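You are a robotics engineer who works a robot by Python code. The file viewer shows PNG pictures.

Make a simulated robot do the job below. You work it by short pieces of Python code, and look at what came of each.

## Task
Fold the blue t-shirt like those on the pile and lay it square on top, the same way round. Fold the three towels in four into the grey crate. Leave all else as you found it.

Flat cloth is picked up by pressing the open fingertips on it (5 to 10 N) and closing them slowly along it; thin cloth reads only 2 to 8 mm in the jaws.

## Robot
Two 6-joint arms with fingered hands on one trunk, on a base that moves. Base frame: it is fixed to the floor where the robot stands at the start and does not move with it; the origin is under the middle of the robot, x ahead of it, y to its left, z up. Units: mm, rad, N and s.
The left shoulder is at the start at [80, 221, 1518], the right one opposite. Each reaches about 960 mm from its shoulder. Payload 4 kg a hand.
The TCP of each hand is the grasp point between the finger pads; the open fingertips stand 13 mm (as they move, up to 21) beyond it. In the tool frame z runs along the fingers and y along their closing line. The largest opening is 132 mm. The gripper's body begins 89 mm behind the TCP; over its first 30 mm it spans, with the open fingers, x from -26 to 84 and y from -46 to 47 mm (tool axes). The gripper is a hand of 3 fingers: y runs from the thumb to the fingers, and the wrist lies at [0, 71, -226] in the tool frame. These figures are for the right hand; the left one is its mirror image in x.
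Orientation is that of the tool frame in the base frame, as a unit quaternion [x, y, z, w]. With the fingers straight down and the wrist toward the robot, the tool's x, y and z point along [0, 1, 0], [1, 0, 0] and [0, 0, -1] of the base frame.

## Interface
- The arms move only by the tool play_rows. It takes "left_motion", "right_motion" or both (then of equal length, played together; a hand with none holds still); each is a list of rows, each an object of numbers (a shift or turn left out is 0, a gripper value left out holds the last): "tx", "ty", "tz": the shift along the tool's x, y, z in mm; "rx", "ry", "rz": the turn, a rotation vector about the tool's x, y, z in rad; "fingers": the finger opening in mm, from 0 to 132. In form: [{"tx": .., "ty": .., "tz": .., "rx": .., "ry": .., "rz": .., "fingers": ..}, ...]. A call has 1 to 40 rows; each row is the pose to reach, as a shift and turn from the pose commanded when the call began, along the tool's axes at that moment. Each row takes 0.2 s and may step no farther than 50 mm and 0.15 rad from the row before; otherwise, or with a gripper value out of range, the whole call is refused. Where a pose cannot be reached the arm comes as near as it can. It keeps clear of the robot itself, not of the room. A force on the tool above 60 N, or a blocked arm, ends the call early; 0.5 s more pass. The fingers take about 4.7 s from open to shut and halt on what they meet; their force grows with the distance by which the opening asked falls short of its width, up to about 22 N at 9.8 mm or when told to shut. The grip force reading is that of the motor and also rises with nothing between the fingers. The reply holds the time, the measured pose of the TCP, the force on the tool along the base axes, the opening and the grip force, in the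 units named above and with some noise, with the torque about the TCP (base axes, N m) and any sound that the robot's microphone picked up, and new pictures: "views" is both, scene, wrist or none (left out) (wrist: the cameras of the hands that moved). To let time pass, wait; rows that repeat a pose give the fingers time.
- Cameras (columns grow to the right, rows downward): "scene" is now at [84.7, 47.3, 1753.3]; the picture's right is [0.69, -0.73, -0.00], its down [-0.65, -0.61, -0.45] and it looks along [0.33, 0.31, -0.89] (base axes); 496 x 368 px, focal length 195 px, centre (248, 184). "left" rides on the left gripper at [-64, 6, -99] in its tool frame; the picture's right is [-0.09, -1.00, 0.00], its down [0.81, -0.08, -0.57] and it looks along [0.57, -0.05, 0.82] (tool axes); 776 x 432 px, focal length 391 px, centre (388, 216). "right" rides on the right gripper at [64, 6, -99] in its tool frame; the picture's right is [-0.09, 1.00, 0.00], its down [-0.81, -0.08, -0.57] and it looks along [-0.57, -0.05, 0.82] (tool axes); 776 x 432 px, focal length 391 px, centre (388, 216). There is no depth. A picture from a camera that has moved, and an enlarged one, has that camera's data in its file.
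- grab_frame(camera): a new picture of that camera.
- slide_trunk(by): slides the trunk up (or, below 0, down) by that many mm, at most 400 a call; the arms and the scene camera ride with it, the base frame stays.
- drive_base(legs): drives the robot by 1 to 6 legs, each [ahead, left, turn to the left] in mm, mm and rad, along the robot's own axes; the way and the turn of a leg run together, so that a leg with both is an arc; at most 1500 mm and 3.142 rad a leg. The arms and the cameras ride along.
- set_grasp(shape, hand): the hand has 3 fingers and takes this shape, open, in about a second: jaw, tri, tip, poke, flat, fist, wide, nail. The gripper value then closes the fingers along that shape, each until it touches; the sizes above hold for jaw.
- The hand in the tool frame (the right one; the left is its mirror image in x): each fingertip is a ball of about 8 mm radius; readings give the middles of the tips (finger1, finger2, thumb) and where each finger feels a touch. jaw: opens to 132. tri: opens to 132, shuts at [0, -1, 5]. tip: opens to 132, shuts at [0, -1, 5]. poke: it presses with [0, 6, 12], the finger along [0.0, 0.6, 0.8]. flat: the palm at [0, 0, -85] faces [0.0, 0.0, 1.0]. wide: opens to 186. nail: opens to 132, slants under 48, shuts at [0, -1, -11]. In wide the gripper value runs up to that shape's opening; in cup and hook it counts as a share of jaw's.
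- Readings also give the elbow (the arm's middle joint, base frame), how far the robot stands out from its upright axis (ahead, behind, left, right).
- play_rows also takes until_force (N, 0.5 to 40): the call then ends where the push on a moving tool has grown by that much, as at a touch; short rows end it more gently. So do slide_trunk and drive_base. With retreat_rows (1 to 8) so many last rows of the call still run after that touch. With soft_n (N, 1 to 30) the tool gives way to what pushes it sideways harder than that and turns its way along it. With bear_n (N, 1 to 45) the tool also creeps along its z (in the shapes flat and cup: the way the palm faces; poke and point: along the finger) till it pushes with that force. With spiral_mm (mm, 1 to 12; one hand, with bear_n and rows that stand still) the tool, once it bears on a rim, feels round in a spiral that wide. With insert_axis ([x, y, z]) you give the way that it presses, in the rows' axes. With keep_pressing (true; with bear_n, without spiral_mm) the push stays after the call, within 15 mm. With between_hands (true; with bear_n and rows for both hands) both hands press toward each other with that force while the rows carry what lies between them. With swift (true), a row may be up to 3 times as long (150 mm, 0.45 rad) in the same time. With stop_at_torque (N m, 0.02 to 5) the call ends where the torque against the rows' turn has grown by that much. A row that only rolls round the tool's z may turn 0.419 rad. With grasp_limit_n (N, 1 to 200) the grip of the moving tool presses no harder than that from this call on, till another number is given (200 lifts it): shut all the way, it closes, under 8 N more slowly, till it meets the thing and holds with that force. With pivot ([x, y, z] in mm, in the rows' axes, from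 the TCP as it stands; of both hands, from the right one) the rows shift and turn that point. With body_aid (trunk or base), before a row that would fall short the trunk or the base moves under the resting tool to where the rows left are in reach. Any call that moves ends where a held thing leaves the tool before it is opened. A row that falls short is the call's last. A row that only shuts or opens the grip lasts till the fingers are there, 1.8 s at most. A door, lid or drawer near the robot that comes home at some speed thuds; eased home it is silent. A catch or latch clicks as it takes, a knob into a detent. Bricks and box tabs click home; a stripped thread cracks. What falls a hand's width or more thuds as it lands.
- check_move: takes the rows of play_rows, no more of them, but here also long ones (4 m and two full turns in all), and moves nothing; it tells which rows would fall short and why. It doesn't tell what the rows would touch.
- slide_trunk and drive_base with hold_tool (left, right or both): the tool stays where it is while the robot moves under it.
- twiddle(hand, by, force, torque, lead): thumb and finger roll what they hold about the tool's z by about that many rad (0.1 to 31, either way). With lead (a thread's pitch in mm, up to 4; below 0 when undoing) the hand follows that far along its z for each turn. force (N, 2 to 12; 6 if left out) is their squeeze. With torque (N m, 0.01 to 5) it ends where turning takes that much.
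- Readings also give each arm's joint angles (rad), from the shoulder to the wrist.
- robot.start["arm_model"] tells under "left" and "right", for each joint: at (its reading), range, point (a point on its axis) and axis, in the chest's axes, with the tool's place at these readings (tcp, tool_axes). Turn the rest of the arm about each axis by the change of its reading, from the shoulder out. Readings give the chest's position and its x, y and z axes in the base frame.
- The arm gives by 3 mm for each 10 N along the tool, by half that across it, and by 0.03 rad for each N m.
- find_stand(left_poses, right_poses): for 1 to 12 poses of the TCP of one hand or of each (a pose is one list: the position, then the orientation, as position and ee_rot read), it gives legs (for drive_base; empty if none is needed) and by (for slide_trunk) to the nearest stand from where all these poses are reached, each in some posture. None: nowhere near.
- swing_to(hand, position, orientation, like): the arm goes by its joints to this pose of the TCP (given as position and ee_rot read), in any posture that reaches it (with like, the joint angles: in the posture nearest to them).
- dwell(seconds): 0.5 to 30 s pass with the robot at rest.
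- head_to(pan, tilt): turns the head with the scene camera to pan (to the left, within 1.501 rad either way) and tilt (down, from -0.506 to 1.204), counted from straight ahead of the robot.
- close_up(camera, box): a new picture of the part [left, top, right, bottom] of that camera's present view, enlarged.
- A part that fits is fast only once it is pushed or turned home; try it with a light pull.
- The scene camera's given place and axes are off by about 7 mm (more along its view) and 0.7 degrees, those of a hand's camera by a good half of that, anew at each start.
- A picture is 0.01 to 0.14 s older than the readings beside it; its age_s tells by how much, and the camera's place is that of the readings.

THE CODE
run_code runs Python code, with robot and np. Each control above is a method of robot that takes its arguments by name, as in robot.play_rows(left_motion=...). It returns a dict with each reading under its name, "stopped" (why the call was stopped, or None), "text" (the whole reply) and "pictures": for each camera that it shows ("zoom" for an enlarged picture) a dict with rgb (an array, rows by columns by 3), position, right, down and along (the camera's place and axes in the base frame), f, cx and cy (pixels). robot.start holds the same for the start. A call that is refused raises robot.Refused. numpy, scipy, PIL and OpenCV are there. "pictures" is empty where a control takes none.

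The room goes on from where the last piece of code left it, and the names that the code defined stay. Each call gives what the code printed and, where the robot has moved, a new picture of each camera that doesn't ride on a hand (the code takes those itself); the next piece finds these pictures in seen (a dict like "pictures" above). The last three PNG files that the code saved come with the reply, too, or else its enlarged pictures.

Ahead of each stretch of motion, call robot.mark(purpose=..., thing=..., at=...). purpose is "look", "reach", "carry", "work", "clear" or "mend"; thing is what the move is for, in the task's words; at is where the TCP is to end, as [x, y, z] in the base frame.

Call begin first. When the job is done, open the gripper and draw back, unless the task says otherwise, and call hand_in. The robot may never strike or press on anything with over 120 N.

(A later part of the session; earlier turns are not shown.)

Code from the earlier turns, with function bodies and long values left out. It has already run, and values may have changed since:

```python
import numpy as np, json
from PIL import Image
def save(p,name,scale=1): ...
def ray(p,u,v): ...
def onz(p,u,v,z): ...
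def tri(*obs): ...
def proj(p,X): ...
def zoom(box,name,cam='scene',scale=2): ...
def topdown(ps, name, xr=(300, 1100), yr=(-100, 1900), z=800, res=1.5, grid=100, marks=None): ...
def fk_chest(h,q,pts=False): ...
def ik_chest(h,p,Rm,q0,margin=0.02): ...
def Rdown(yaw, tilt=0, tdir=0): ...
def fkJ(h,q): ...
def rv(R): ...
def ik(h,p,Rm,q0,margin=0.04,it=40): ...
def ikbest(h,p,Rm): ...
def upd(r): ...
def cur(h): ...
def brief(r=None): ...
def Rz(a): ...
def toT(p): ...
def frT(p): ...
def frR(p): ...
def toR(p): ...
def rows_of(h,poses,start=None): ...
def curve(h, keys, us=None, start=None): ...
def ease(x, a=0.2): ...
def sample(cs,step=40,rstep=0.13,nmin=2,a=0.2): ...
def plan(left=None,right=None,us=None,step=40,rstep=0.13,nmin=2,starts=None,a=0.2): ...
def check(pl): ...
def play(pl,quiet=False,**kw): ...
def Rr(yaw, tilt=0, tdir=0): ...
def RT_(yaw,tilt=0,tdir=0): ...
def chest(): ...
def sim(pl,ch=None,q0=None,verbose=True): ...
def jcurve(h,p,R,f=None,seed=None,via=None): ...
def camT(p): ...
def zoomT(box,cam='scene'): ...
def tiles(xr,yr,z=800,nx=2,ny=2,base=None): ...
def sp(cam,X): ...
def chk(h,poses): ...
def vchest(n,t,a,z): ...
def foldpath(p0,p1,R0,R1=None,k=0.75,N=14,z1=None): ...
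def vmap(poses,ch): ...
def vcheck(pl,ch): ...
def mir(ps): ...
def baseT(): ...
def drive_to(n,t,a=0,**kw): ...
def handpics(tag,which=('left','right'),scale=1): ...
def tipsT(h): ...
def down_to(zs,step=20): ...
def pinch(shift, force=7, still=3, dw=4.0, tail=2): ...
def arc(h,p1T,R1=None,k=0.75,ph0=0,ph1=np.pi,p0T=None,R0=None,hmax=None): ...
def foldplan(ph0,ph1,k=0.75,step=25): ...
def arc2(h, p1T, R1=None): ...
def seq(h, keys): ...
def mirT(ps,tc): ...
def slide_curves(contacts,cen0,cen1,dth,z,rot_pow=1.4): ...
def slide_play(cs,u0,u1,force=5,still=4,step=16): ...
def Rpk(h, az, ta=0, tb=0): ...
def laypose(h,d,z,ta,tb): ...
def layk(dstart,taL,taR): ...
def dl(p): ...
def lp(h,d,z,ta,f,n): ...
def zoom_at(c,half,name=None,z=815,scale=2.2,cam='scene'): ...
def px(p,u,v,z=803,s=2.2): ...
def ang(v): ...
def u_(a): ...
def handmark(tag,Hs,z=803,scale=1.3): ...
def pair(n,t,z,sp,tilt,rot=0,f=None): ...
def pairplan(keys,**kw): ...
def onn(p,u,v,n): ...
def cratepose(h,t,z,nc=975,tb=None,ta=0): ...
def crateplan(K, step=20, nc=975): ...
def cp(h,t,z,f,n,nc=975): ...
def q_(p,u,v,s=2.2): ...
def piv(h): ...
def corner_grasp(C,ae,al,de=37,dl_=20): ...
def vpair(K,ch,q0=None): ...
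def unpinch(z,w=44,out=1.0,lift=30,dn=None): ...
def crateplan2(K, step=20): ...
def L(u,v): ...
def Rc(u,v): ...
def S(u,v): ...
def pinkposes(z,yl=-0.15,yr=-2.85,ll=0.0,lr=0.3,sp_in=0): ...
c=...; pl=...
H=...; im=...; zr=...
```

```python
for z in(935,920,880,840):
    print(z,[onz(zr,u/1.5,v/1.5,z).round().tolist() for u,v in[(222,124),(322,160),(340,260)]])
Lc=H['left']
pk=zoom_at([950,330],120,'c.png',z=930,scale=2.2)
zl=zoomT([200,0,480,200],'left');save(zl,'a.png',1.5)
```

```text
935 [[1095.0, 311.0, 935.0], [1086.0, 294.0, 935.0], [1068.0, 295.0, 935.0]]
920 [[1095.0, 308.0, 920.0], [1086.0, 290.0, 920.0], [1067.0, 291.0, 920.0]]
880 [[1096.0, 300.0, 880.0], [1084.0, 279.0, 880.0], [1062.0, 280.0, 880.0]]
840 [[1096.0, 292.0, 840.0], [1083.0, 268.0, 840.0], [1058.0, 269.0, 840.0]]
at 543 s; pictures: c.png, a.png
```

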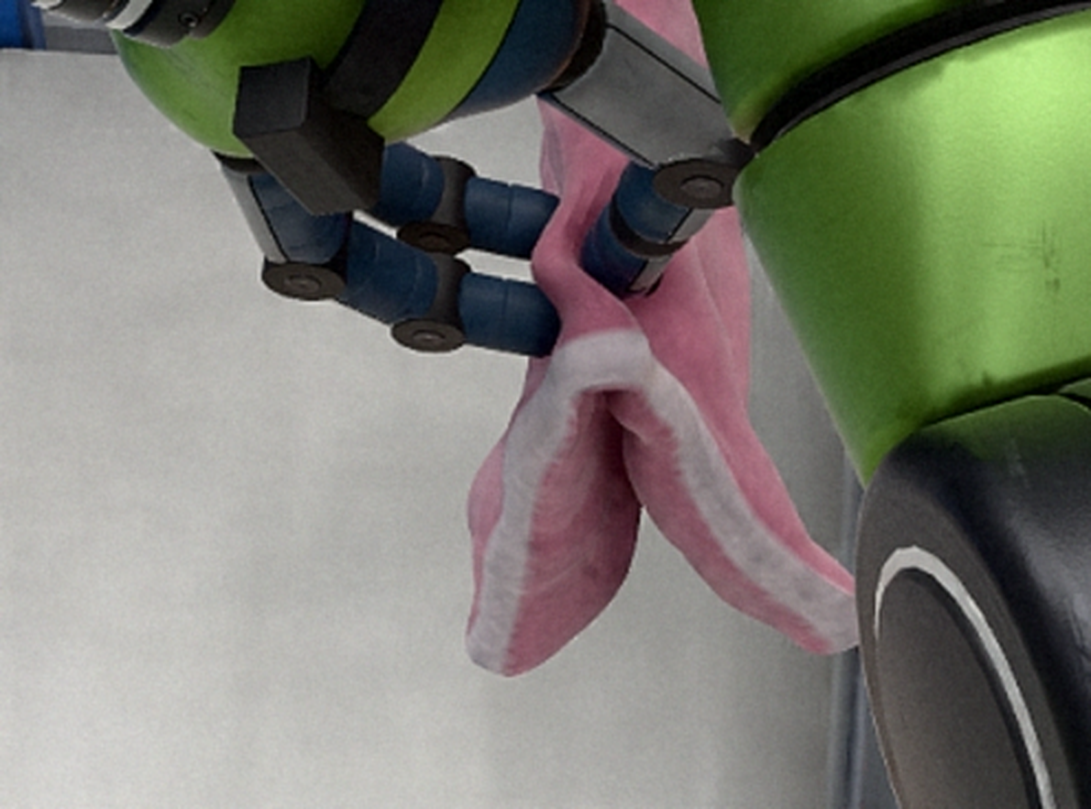

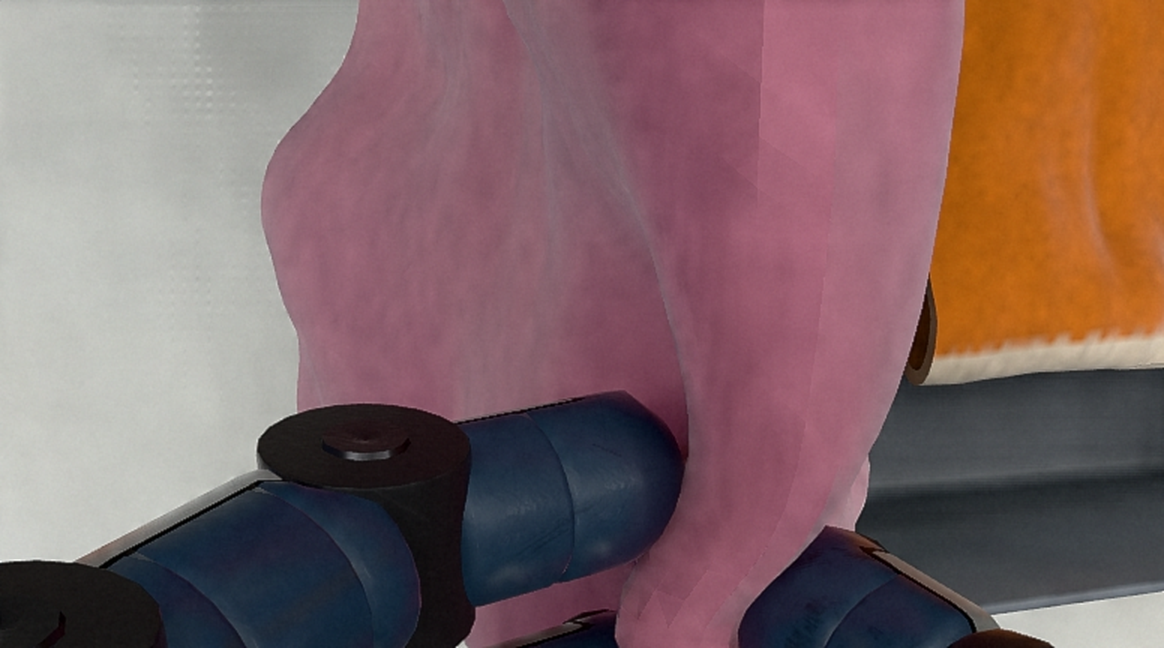

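```python
for K in ([(972,250,1078,.22,.17,-.05),(975,185,1070,.22,.15,.22),(975,162,1048,.22,.12,.27),(975,172,1015,.2,.07,.4),(975,192,1004,.2,.05,.55)],
          [(972,250,1078,.22,.17,-.05),(975,190,1070,.22,.15,.22),(975,170,1048,.22,.12,.3),(975,178,1015,.2,.07,.42),(975,195,1004,.2,.05,.55)]):
    pl=crateplan2(K,step=20)
    c=check(pl);print(c[:150],len(pl['left']))
    if c.startswith('every'):break
if c.startswith('every'):
    robot.mark(purpose='carry',thing='pink towel',at=frT([975,43,871]).tolist())
    play(pl)
    p=zoom_at([975,150],260,'a.png',z=900)
    H=handpics('b',scale=1.2)
```

```text
every row is in reach
left fingertips at the last pose, as now bent (base frame): [[834.0, 387.0, 1008.0], [811.0, 380.0, 1007.0], [827.0, 365.0, 998. 21
left pos [ 826.   370.1 1003.8] T [ 885.1  189.3 1003.8] F [1.1, 0.4, -0.3] w 12.6 gf 21.6 q [-0.688, 0.712, 0.0, 1.264, 0.086, -1.84, 2.286]
right pos [1001.8  408.4 1002.9] T [1065.   190.1 1002.9] F [-3.3, -3.5, -0.4] w 13.3 gf 22.5 q [0.098, 0.763, 0.0, 0.942, 1.264, -1.648, 1.477]
t 547.9 base [255.6, 359.9, 0.205] chest z 1394.7
at 548 s; pictures: scene, a.png, b.png
```

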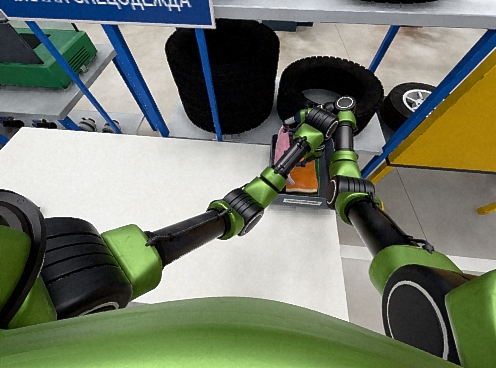

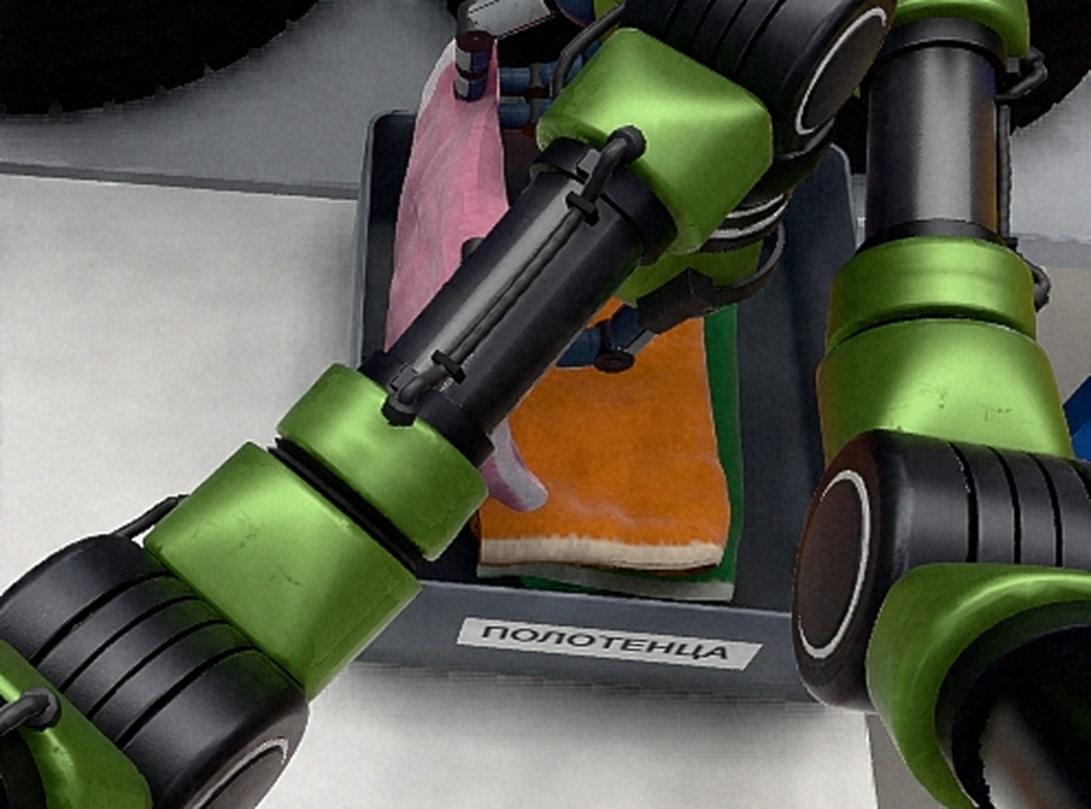

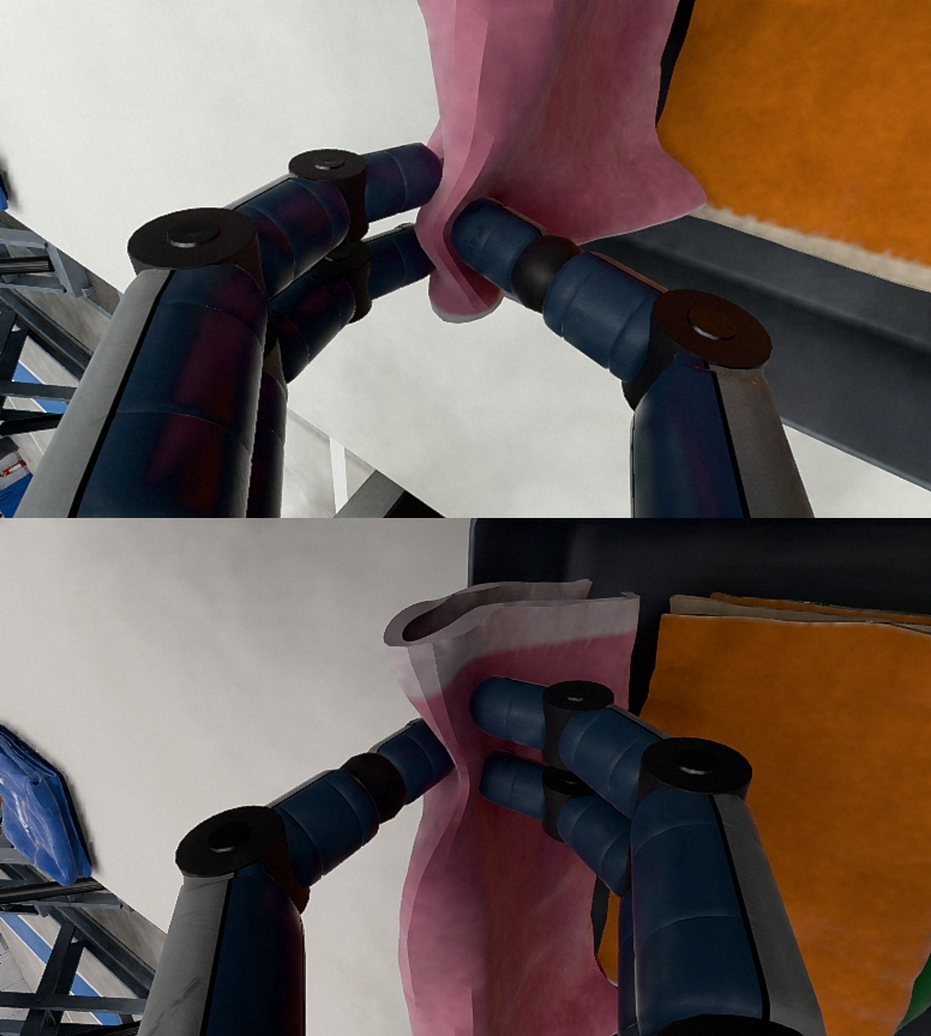

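```python
print('lead near',tri((H['left'],705/1.2,197/1.2),(p,545/2.2,497/2.2)))
for z in(850,860):print(z,'lead far',onz(H['right'],639/1.2,(597-518)/1.2,z).round(),'trail far',onz(H['right'],591/1.2,(582-518)/1.2,z).round(),'lead mid',onz(H['left'],680/1.2,5/1.2,z).round())
print('orange far-left',onz(H['right'],662/1.2,(614-518)/1.2,838).round(),'near-left',px(p,480,555,835).round(),'near right',px(p,725,555,838).round(),'green right',px(p,735,590,815).round())
```

```text
lead near (array([874.6, 141.8, 891. ]), [0.2, 0.2])
850 lead far [1094.  189.  850.] trail far [1099.  213.  850.] lead mid [938. 181. 850.]
860 lead far [1094.  187.  860.] trail far [1100.  210.  860.] lead mid [938. 180. 860.]
orange far-left [1086.  180.  838.] near-left [865. 168. 835.] near right [877.  26. 838.] green right [867.  14. 815.]
at 548 s; pictures: none, as the robot has not moved
```

```python
pl=crateplan([(218,995,.2,.05,.62),(229,972,.2,.05,.66),(230,945,.2,.04,.66)],13)
c=check(pl);print(c[:200],len(pl['left']))
if c.startswith('every'):
    play(pl)
    p=zoom_at([975,150],260,'a.png',z=900)
    H=handpics('b',scale=1.2)
```

```text
every row is in reach
left fingertips at the last pose, as now bent (base frame): [[826.0, 427.0, 950.0], [802.0, 422.0, 949.0], [818.0, 407.0, 942.0]]
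right fingertips at the last pose, as now bent ( 9
left pos [817.7 410.3 945.4] T [885.4 230.4 945.4] F [2.1, 1.1, -0.1] w 12.6 gf 22.2 q [-0.667, 0.641, 0.0, 1.192, -0.002, -1.772, 2.239]
right pos [994.5 447.9 945.1] T [1066.1  230.2  945.1] F [-3.2, -4.2, 0.6] w 13.3 gf 21.6 q [0.058, 0.813, 0.0, 0.62, 1.36, -1.557, 1.222]
t 550.9 base [255.6, 359.9, 0.205] chest z 1394.7
at 551 s; pictures: scene, a.png, b.png
```

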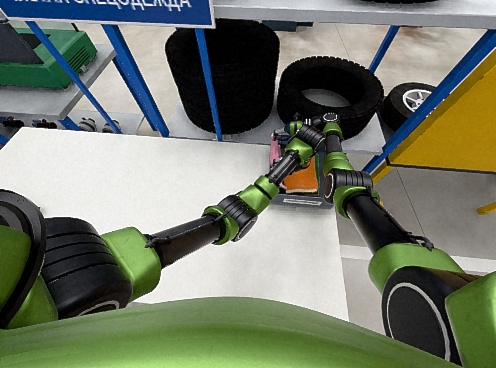

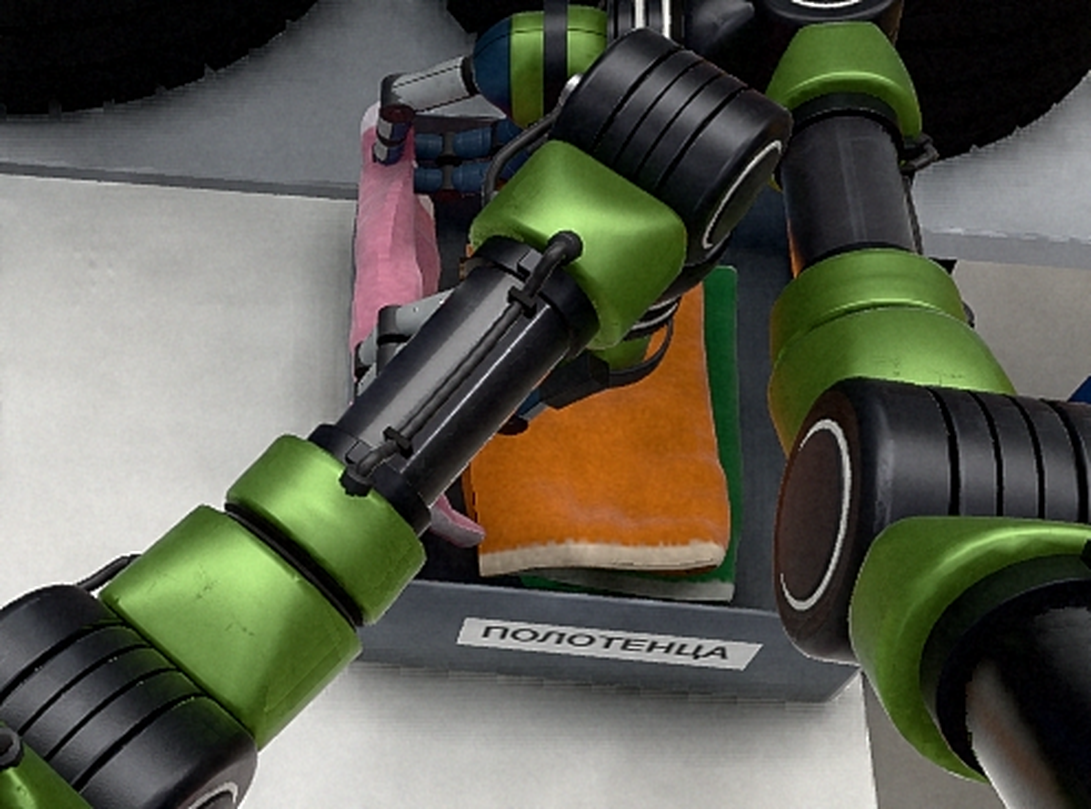

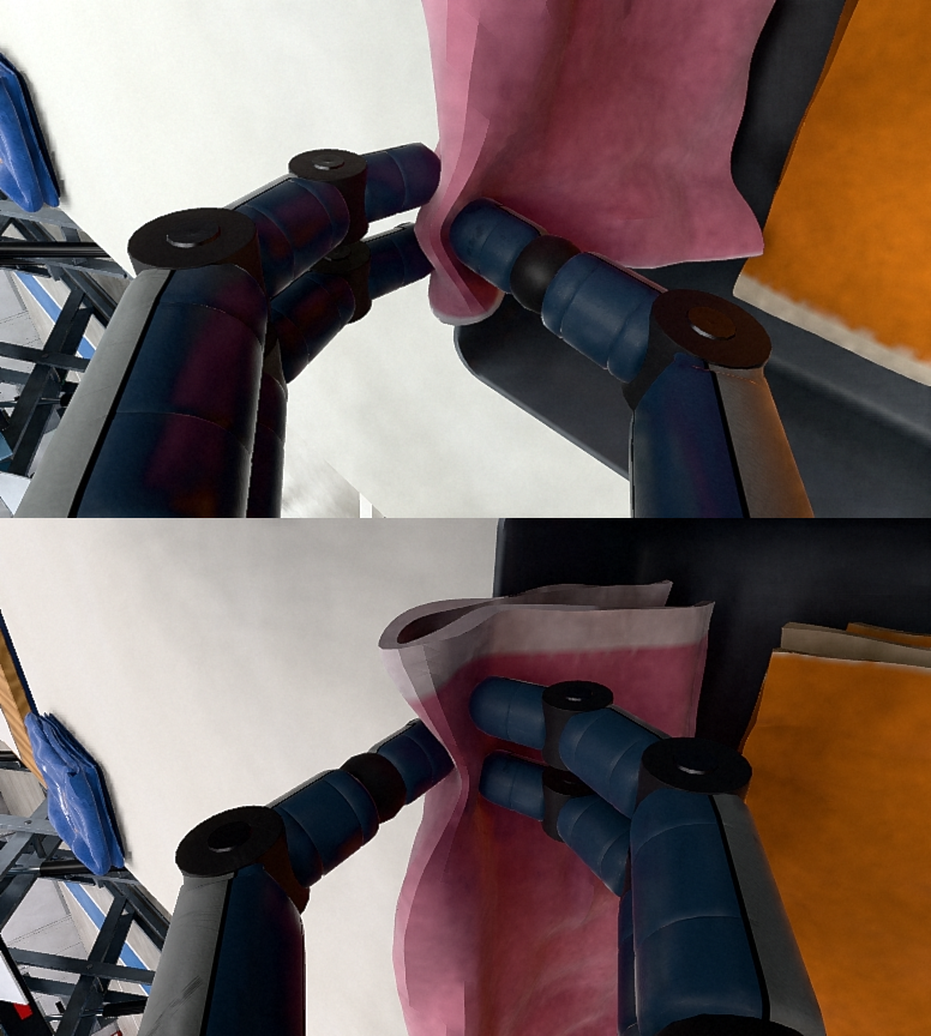

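```python
print('lead near',tri((H['left'],763/1.2,250/1.2),(p,484/2.2,540/2.2)))
print('orange near-left',tri((H['left'],735/1.2,295/1.2),(p,481/2.2,574/2.2)))
for z in(805,815):print(z,'lead far',onz(H['right'],713/1.2,(603-518)/1.2,z).round(),'trail far',onz(H['right'],672/1.2,(583-518)/1.2,z).round(),'lead mid',onz(H['left'],772/1.2,5/1.2,z).round())
zl=zoomT([520,100,740,280],'left');save(zl,'b.png',1.4)
z2=zoom_at([875,175],50,'a.png',z=830,scale=2)
```

```text
lead near (array([869.3, 168.2, 845.5]), [0.4, 0.4])
orange near-left (array([847.6, 169.4, 844. ]), [0.2, 0.2])
805 lead far [1097.  211.  805.] trail far [1103.  229.  805.] lead mid [943. 203. 805.]
815 lead far [1097.  209.  815.] trail far [1104.  226.  815.] lead mid [943. 202. 815.]
at 551 s; pictures: b.png, a.png
```

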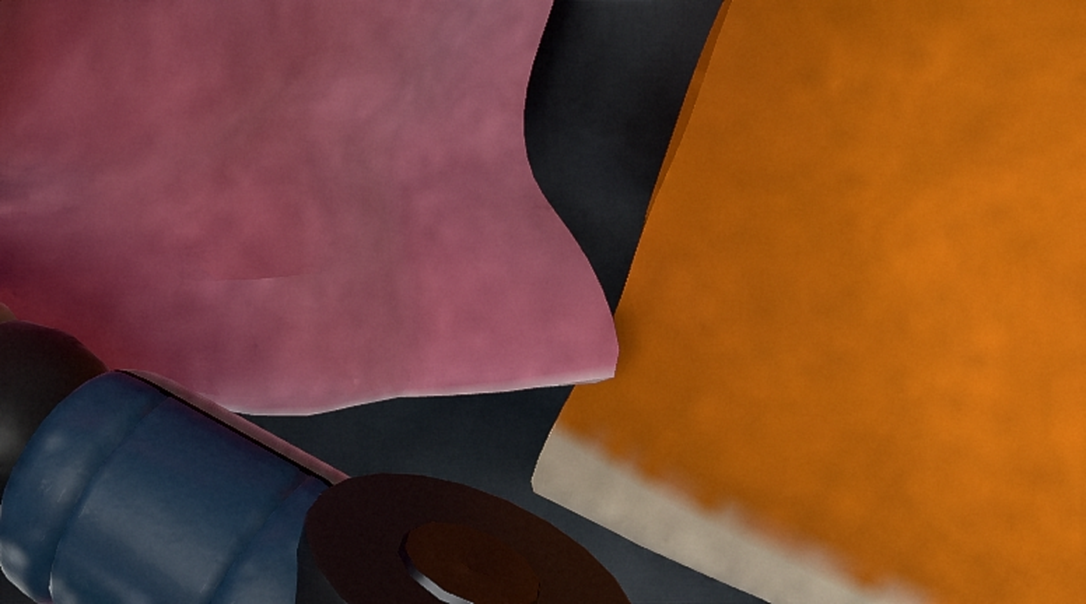

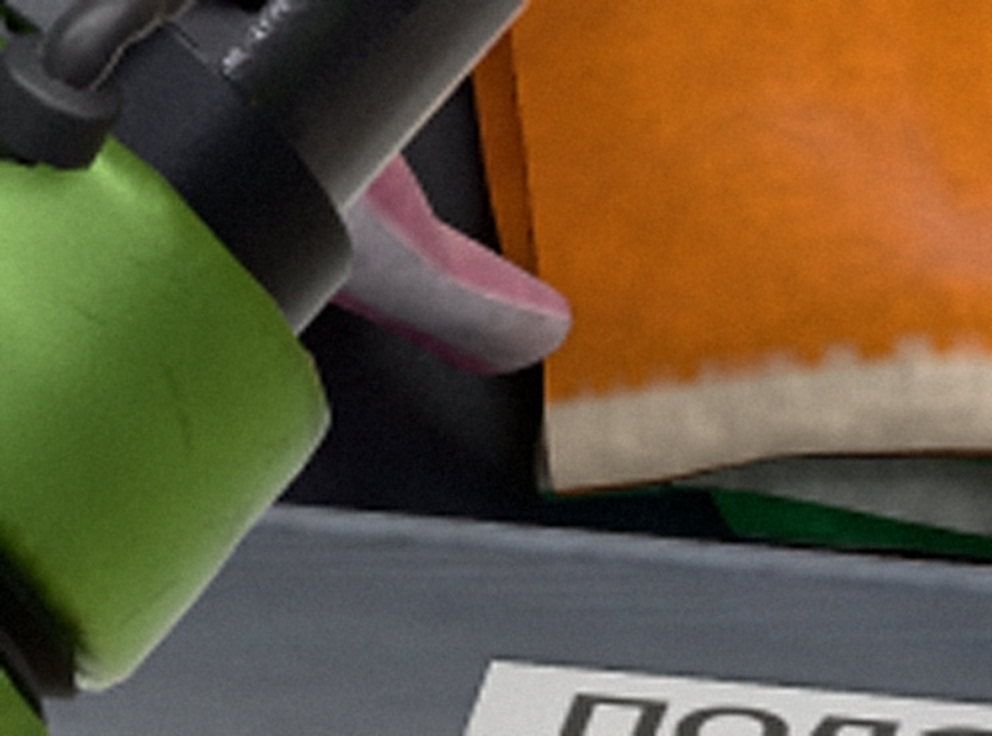

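```python
pl=crateplan([(226,938,.2,.04,.66),(198,944,.2,.04,.62),(160,952,.2,.03,.55)],12)
c=check(pl);print(c[:200],len(pl['left']))
if c.startswith('every'):
    play(pl)
    p=zoom_at([975,150],260,'a.png',z=900)
    H=handpics('b',scale=1.2)
```

```text
every row is in reach
left fingertips at the last pose, as now bent (base frame): [[840.0, 360.0, 955.0], [817.0, 354.0, 954.0], [832.0, 338.0, 950.0]]
right fingertips at the last pose, as now bent ( 9
left pos [831.9 342.8 951.8] T [885.2 161.4 951.8] F [0.9, 0.6, -0.2] w 12.2 gf 21.8 q [-0.719, 0.745, 0.0, 1.049, 0.089, -1.667, 2.306]
right pos [1006.   380.5  952.5] T [1063.3  161.9  952.5] F [-2.2, -2.8, -0.1] w 13.3 gf 21.6 q [0.143, 0.782, 0.0, 0.759, 1.253, -1.639, 1.304]
t 554.2 base [255.6, 359.9, 0.205] chest z 1394.7
at 554 s; pictures: scene, a.png, b.png
```

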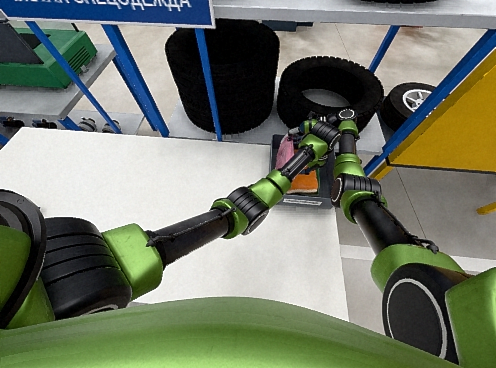

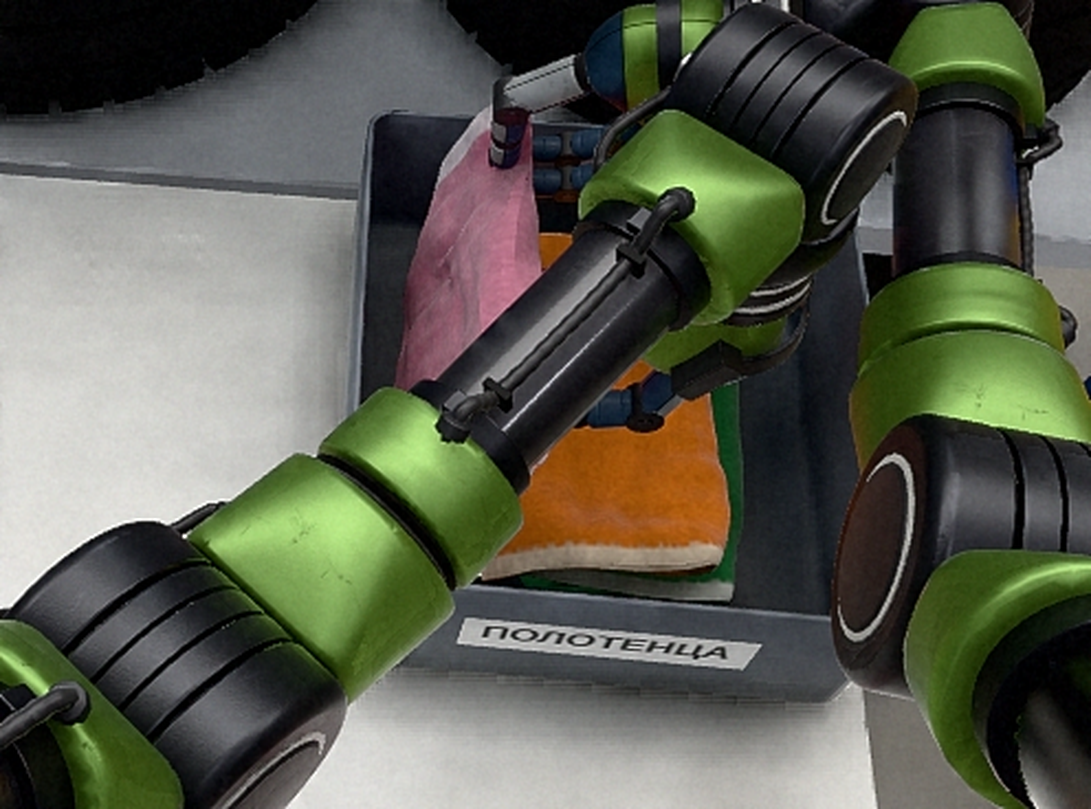

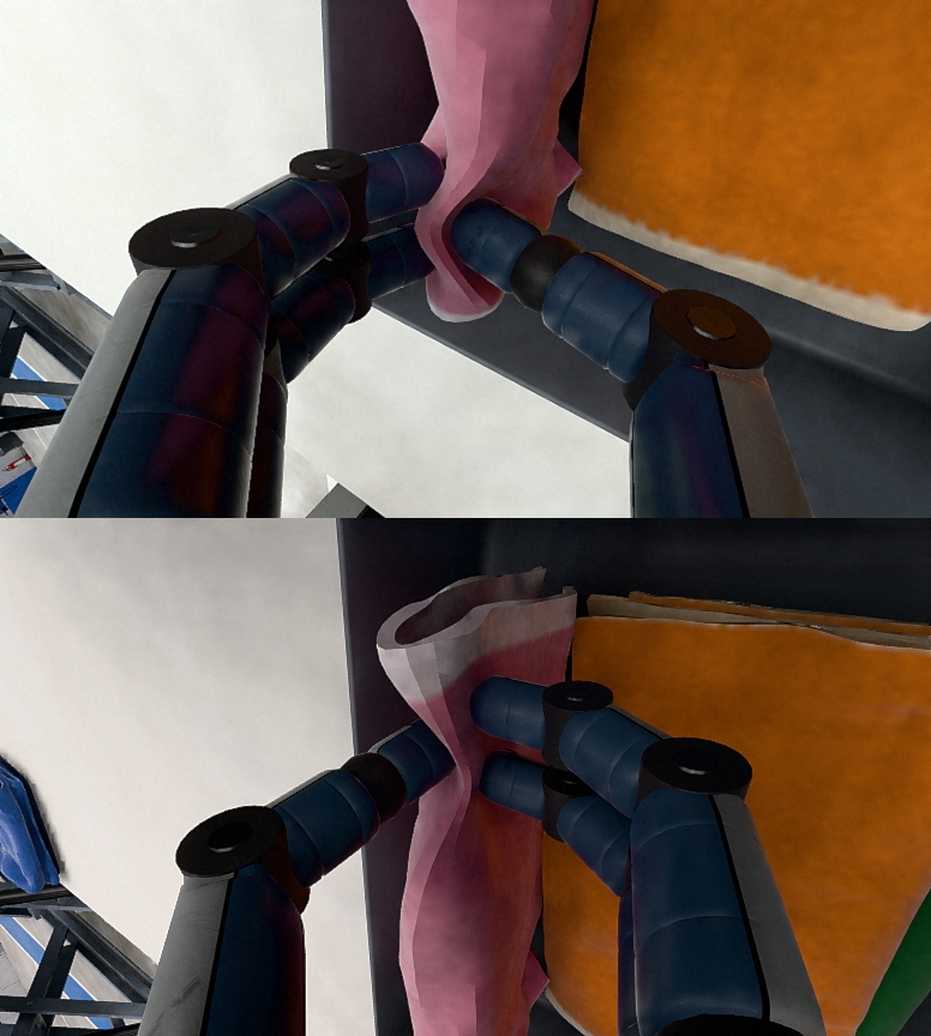

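```python
pl=crateplan([(122,955,.2,.02,.48),(80,927,.22,0,.3),(44,873,.25,0,.03)],12)
c=check(pl);print(c[:200],len(pl['left']))
if not c.startswith('every'):
    pl=crateplan([(125,950,.2,.02,.45),(85,918,.22,0,.27),(44,873,.25,0,.03)],12)
    c=check(pl);print(c[:200],len(pl['left']))
if c.startswith('every'):
    play(pl)
    p=zoom_at([975,130],230,'a.png',z=860)
    H=handpics('b',scale=1.2)
```

```text
every row is in reach
left fingertips at the last pose, as now bent (base frame): [[865.0, 243.0, 869.0], [841.0, 239.0, 869.0], [857.0, 222.0, 874.0]]
right fingertips at the last pose, as now bent ( 19
left pos [856.1 228.2 873.9] T [884.9  44.3 873.9] F [2.2, 0.1, 1.9] w 11.5 gf 21.8 q [-0.707, 0.768, 0.0, 0.777, 0.539, -1.134, 2.15]
right pos [1031.7  265.6  873.3] T [1064.4   44.2  873.3] F [-4.2, -1.1, 1.7] w 12.9 gf 22.1 q [0.175, 0.7, 0.0, 0.867, 0.759, -1.503, 1.272]
t 558.6 base [255.6, 359.9, 0.205] chest z 1394.7
at 561 s; pictures: scene, a.png, b.png
```

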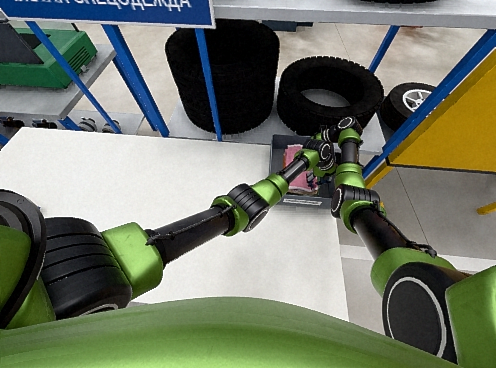

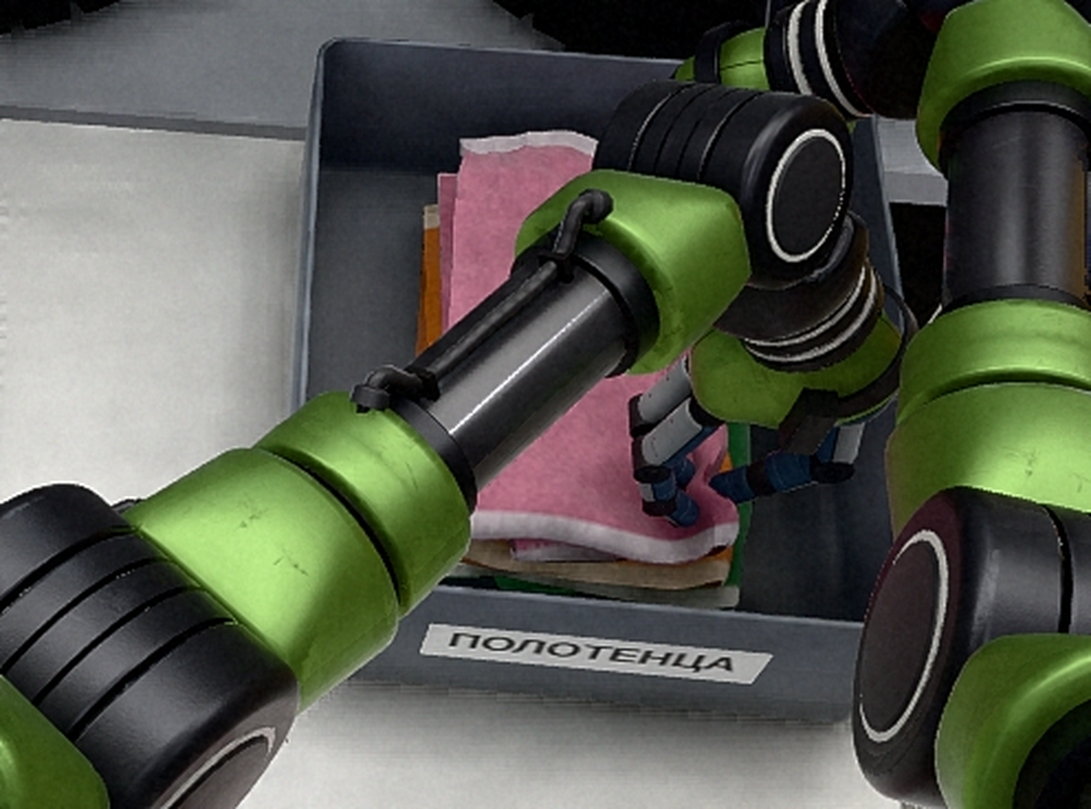

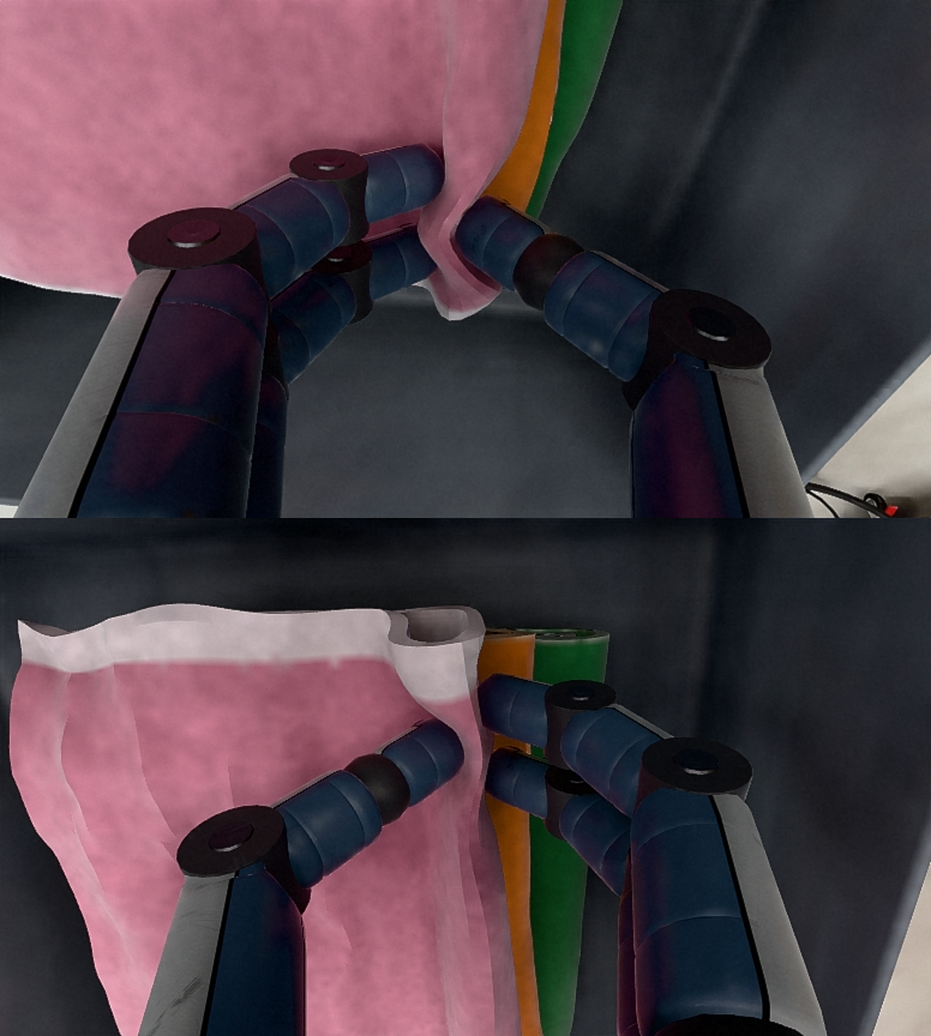

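```python
z2=zoom_at([865,110],75,'a.png',z=850,scale=2.2)
print([px(p,u,v,z).round() for u,v,z in[(510,548,848),(470,525,865),(460,140,860),(440,175,855),(425,208,835)]])
```

```text
[array([862., 139., 848.]), array([864., 162., 865.]), array([1115.,  165.,  860.]), array([1093.,  175.,  855.]), array([1085.,  181.,  835.])]
at 564 s; pictures: a.png
```

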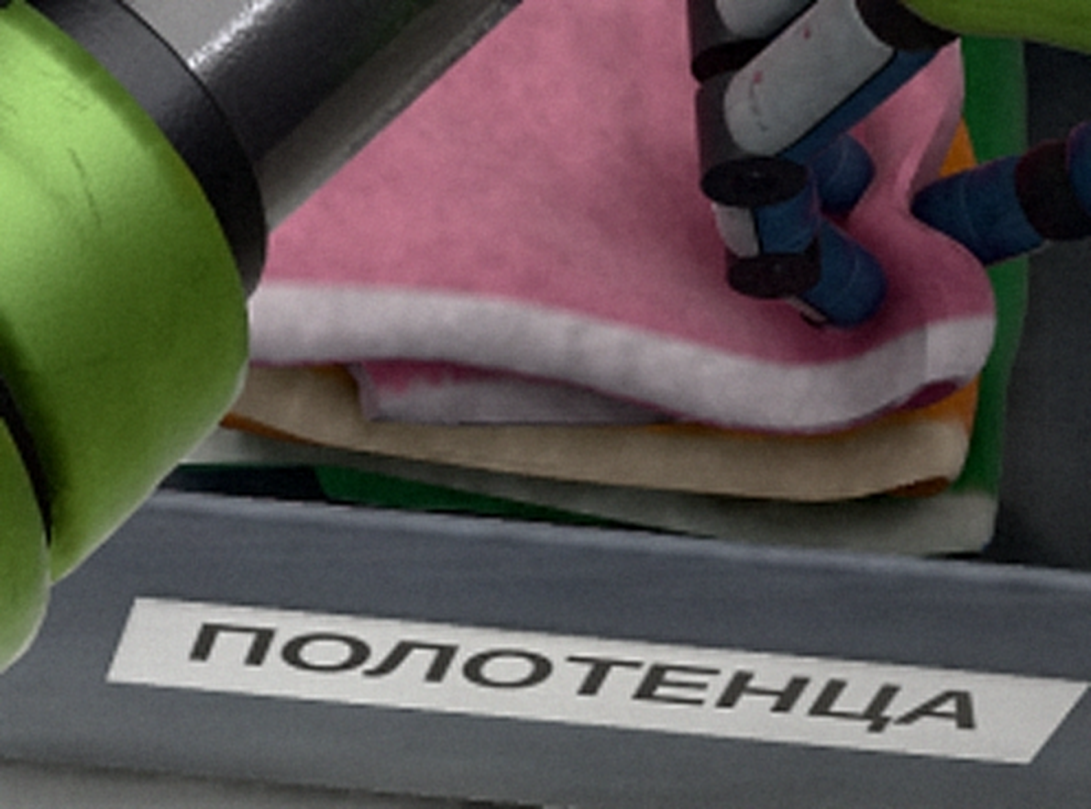

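```python
pl={'left':seq('left',[cp('left',30,872,34,6),cp('left',27,882,34,2),cp('left',48,915,34,2),cp('left',88,948,34,2),cp('left',125,968,34,1)]),
    'right':seq('right',[cp('right',30,872,34,6),cp('right',26,882,34,2),cp('right',30,915,34,2),cp('right',36,948,34,2),cp('right',40,968,34,1)])}
st={h:(pl[h][-1][0],pl[h][-1][1]) for h in pl}
p2=plan(left=[(frT([850,300,1000]),RT_(1.8),None),(frT([740,520,990]),RT_(2.2),None)],right=[(frT([960,10,990]),RT_(-1.8,0.1),None),(frT([780,-70,985]),RT_(-2.25),None)],us=[0.5,1],step=46,starts=st)
pl={h:pl[h]+[(p_,R,min(132,34+5.5*(i+1))) for i,(p_,R,f) in enumerate(p2[h])] for h in pl}
c=check(pl);print(c[:300],len(pl['left']))
if c.startswith('every'):
    robot.mark(purpose='clear',thing='pink towel',at=frT([740,520,990]).tolist())
    play(pl)
    p=zoom_at([975,110],190,'a.png',z=860)
    H=handpics('b',scale=1.3)
```

```text
every row is in reach
left fingertips at the last pose, as now bent (base frame): [[614.0, 682.0, 981.0], [598.0, 663.0, 982.0], [620.0, 660.0, 987.0]]
right fingertips at the last pose, as now bent (base frame): [[783.0, 80.0, 979.0], [761.0, 90.0, 979.0], [781.0, 103.0, 982.0]] 28
left pos [615.1 664.4 986.3] T [740.3 521.2 986.3] F [-0.2, -2.1, 0.7] w 118.3 gf 0.1 q [0.216, -0.065, 0.0, 2.344, 0.674, -1.873, 2.33]
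right pos [777.3  95.5 983.4] T [780.1 -69.  983.4] F [-1.6, -1.6, 0.4] w 118.3 gf 0.1 q [0.543, 0.143, 0.0, 2.091, 0.771, -1.979, 2.114]
t 573.5 base [255.6, 359.9, 0.205] chest z 1394.7
at 574 s; pictures: scene, a.png, b.png
```

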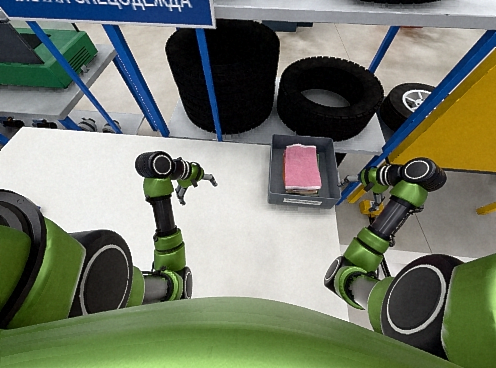

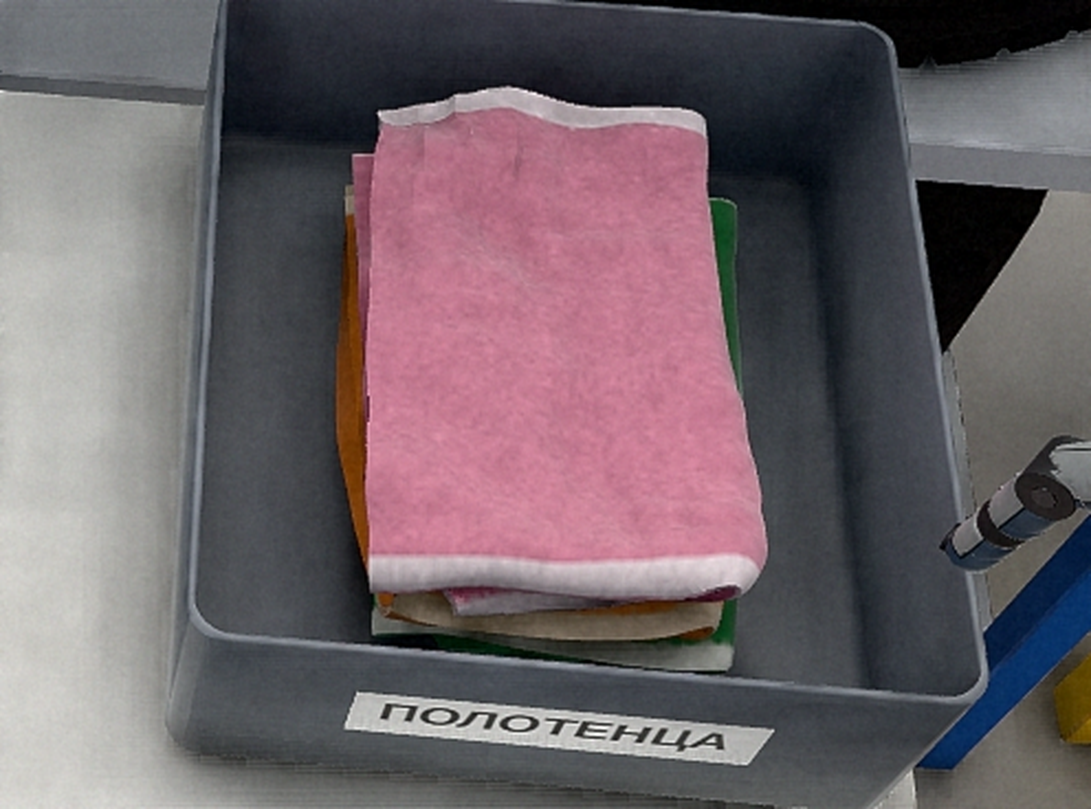

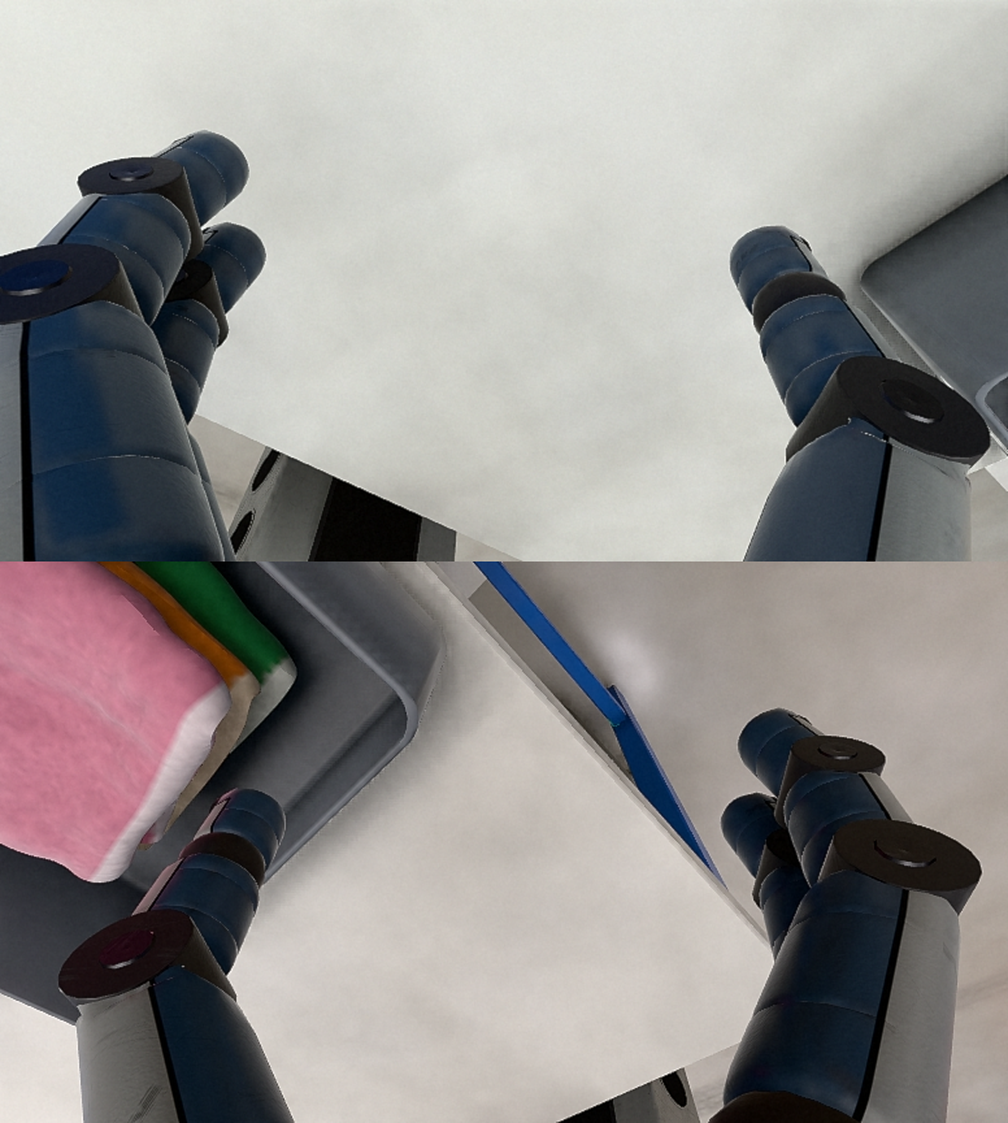

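```python
for nm,u,v,z in[('near-left',369,585,872),('near-right',765,580,872),('far-left',378,112,862),('far-right',706,114,865),('low corner',452,608,850)]:print(nm,px(p,u,v,z).round())
z2=zoom_at([865,100],90,'a.png',z=845,scale=2.2)
zr=zoomT([0,0,300,280],'right');save(zr,'b.png',1.5)
z3=zoom_at([1090,100],90,'c.png',z=850,scale=2.2)
```

```text
near-left [853. 178. 872.]
near-right [870.  20. 872.]
far-left [1108.  172.  862.]
far-right [1119.   23.  865.]
low corner [858. 140. 850.]
at 574 s; pictures: a.png, b.png, c.png
```

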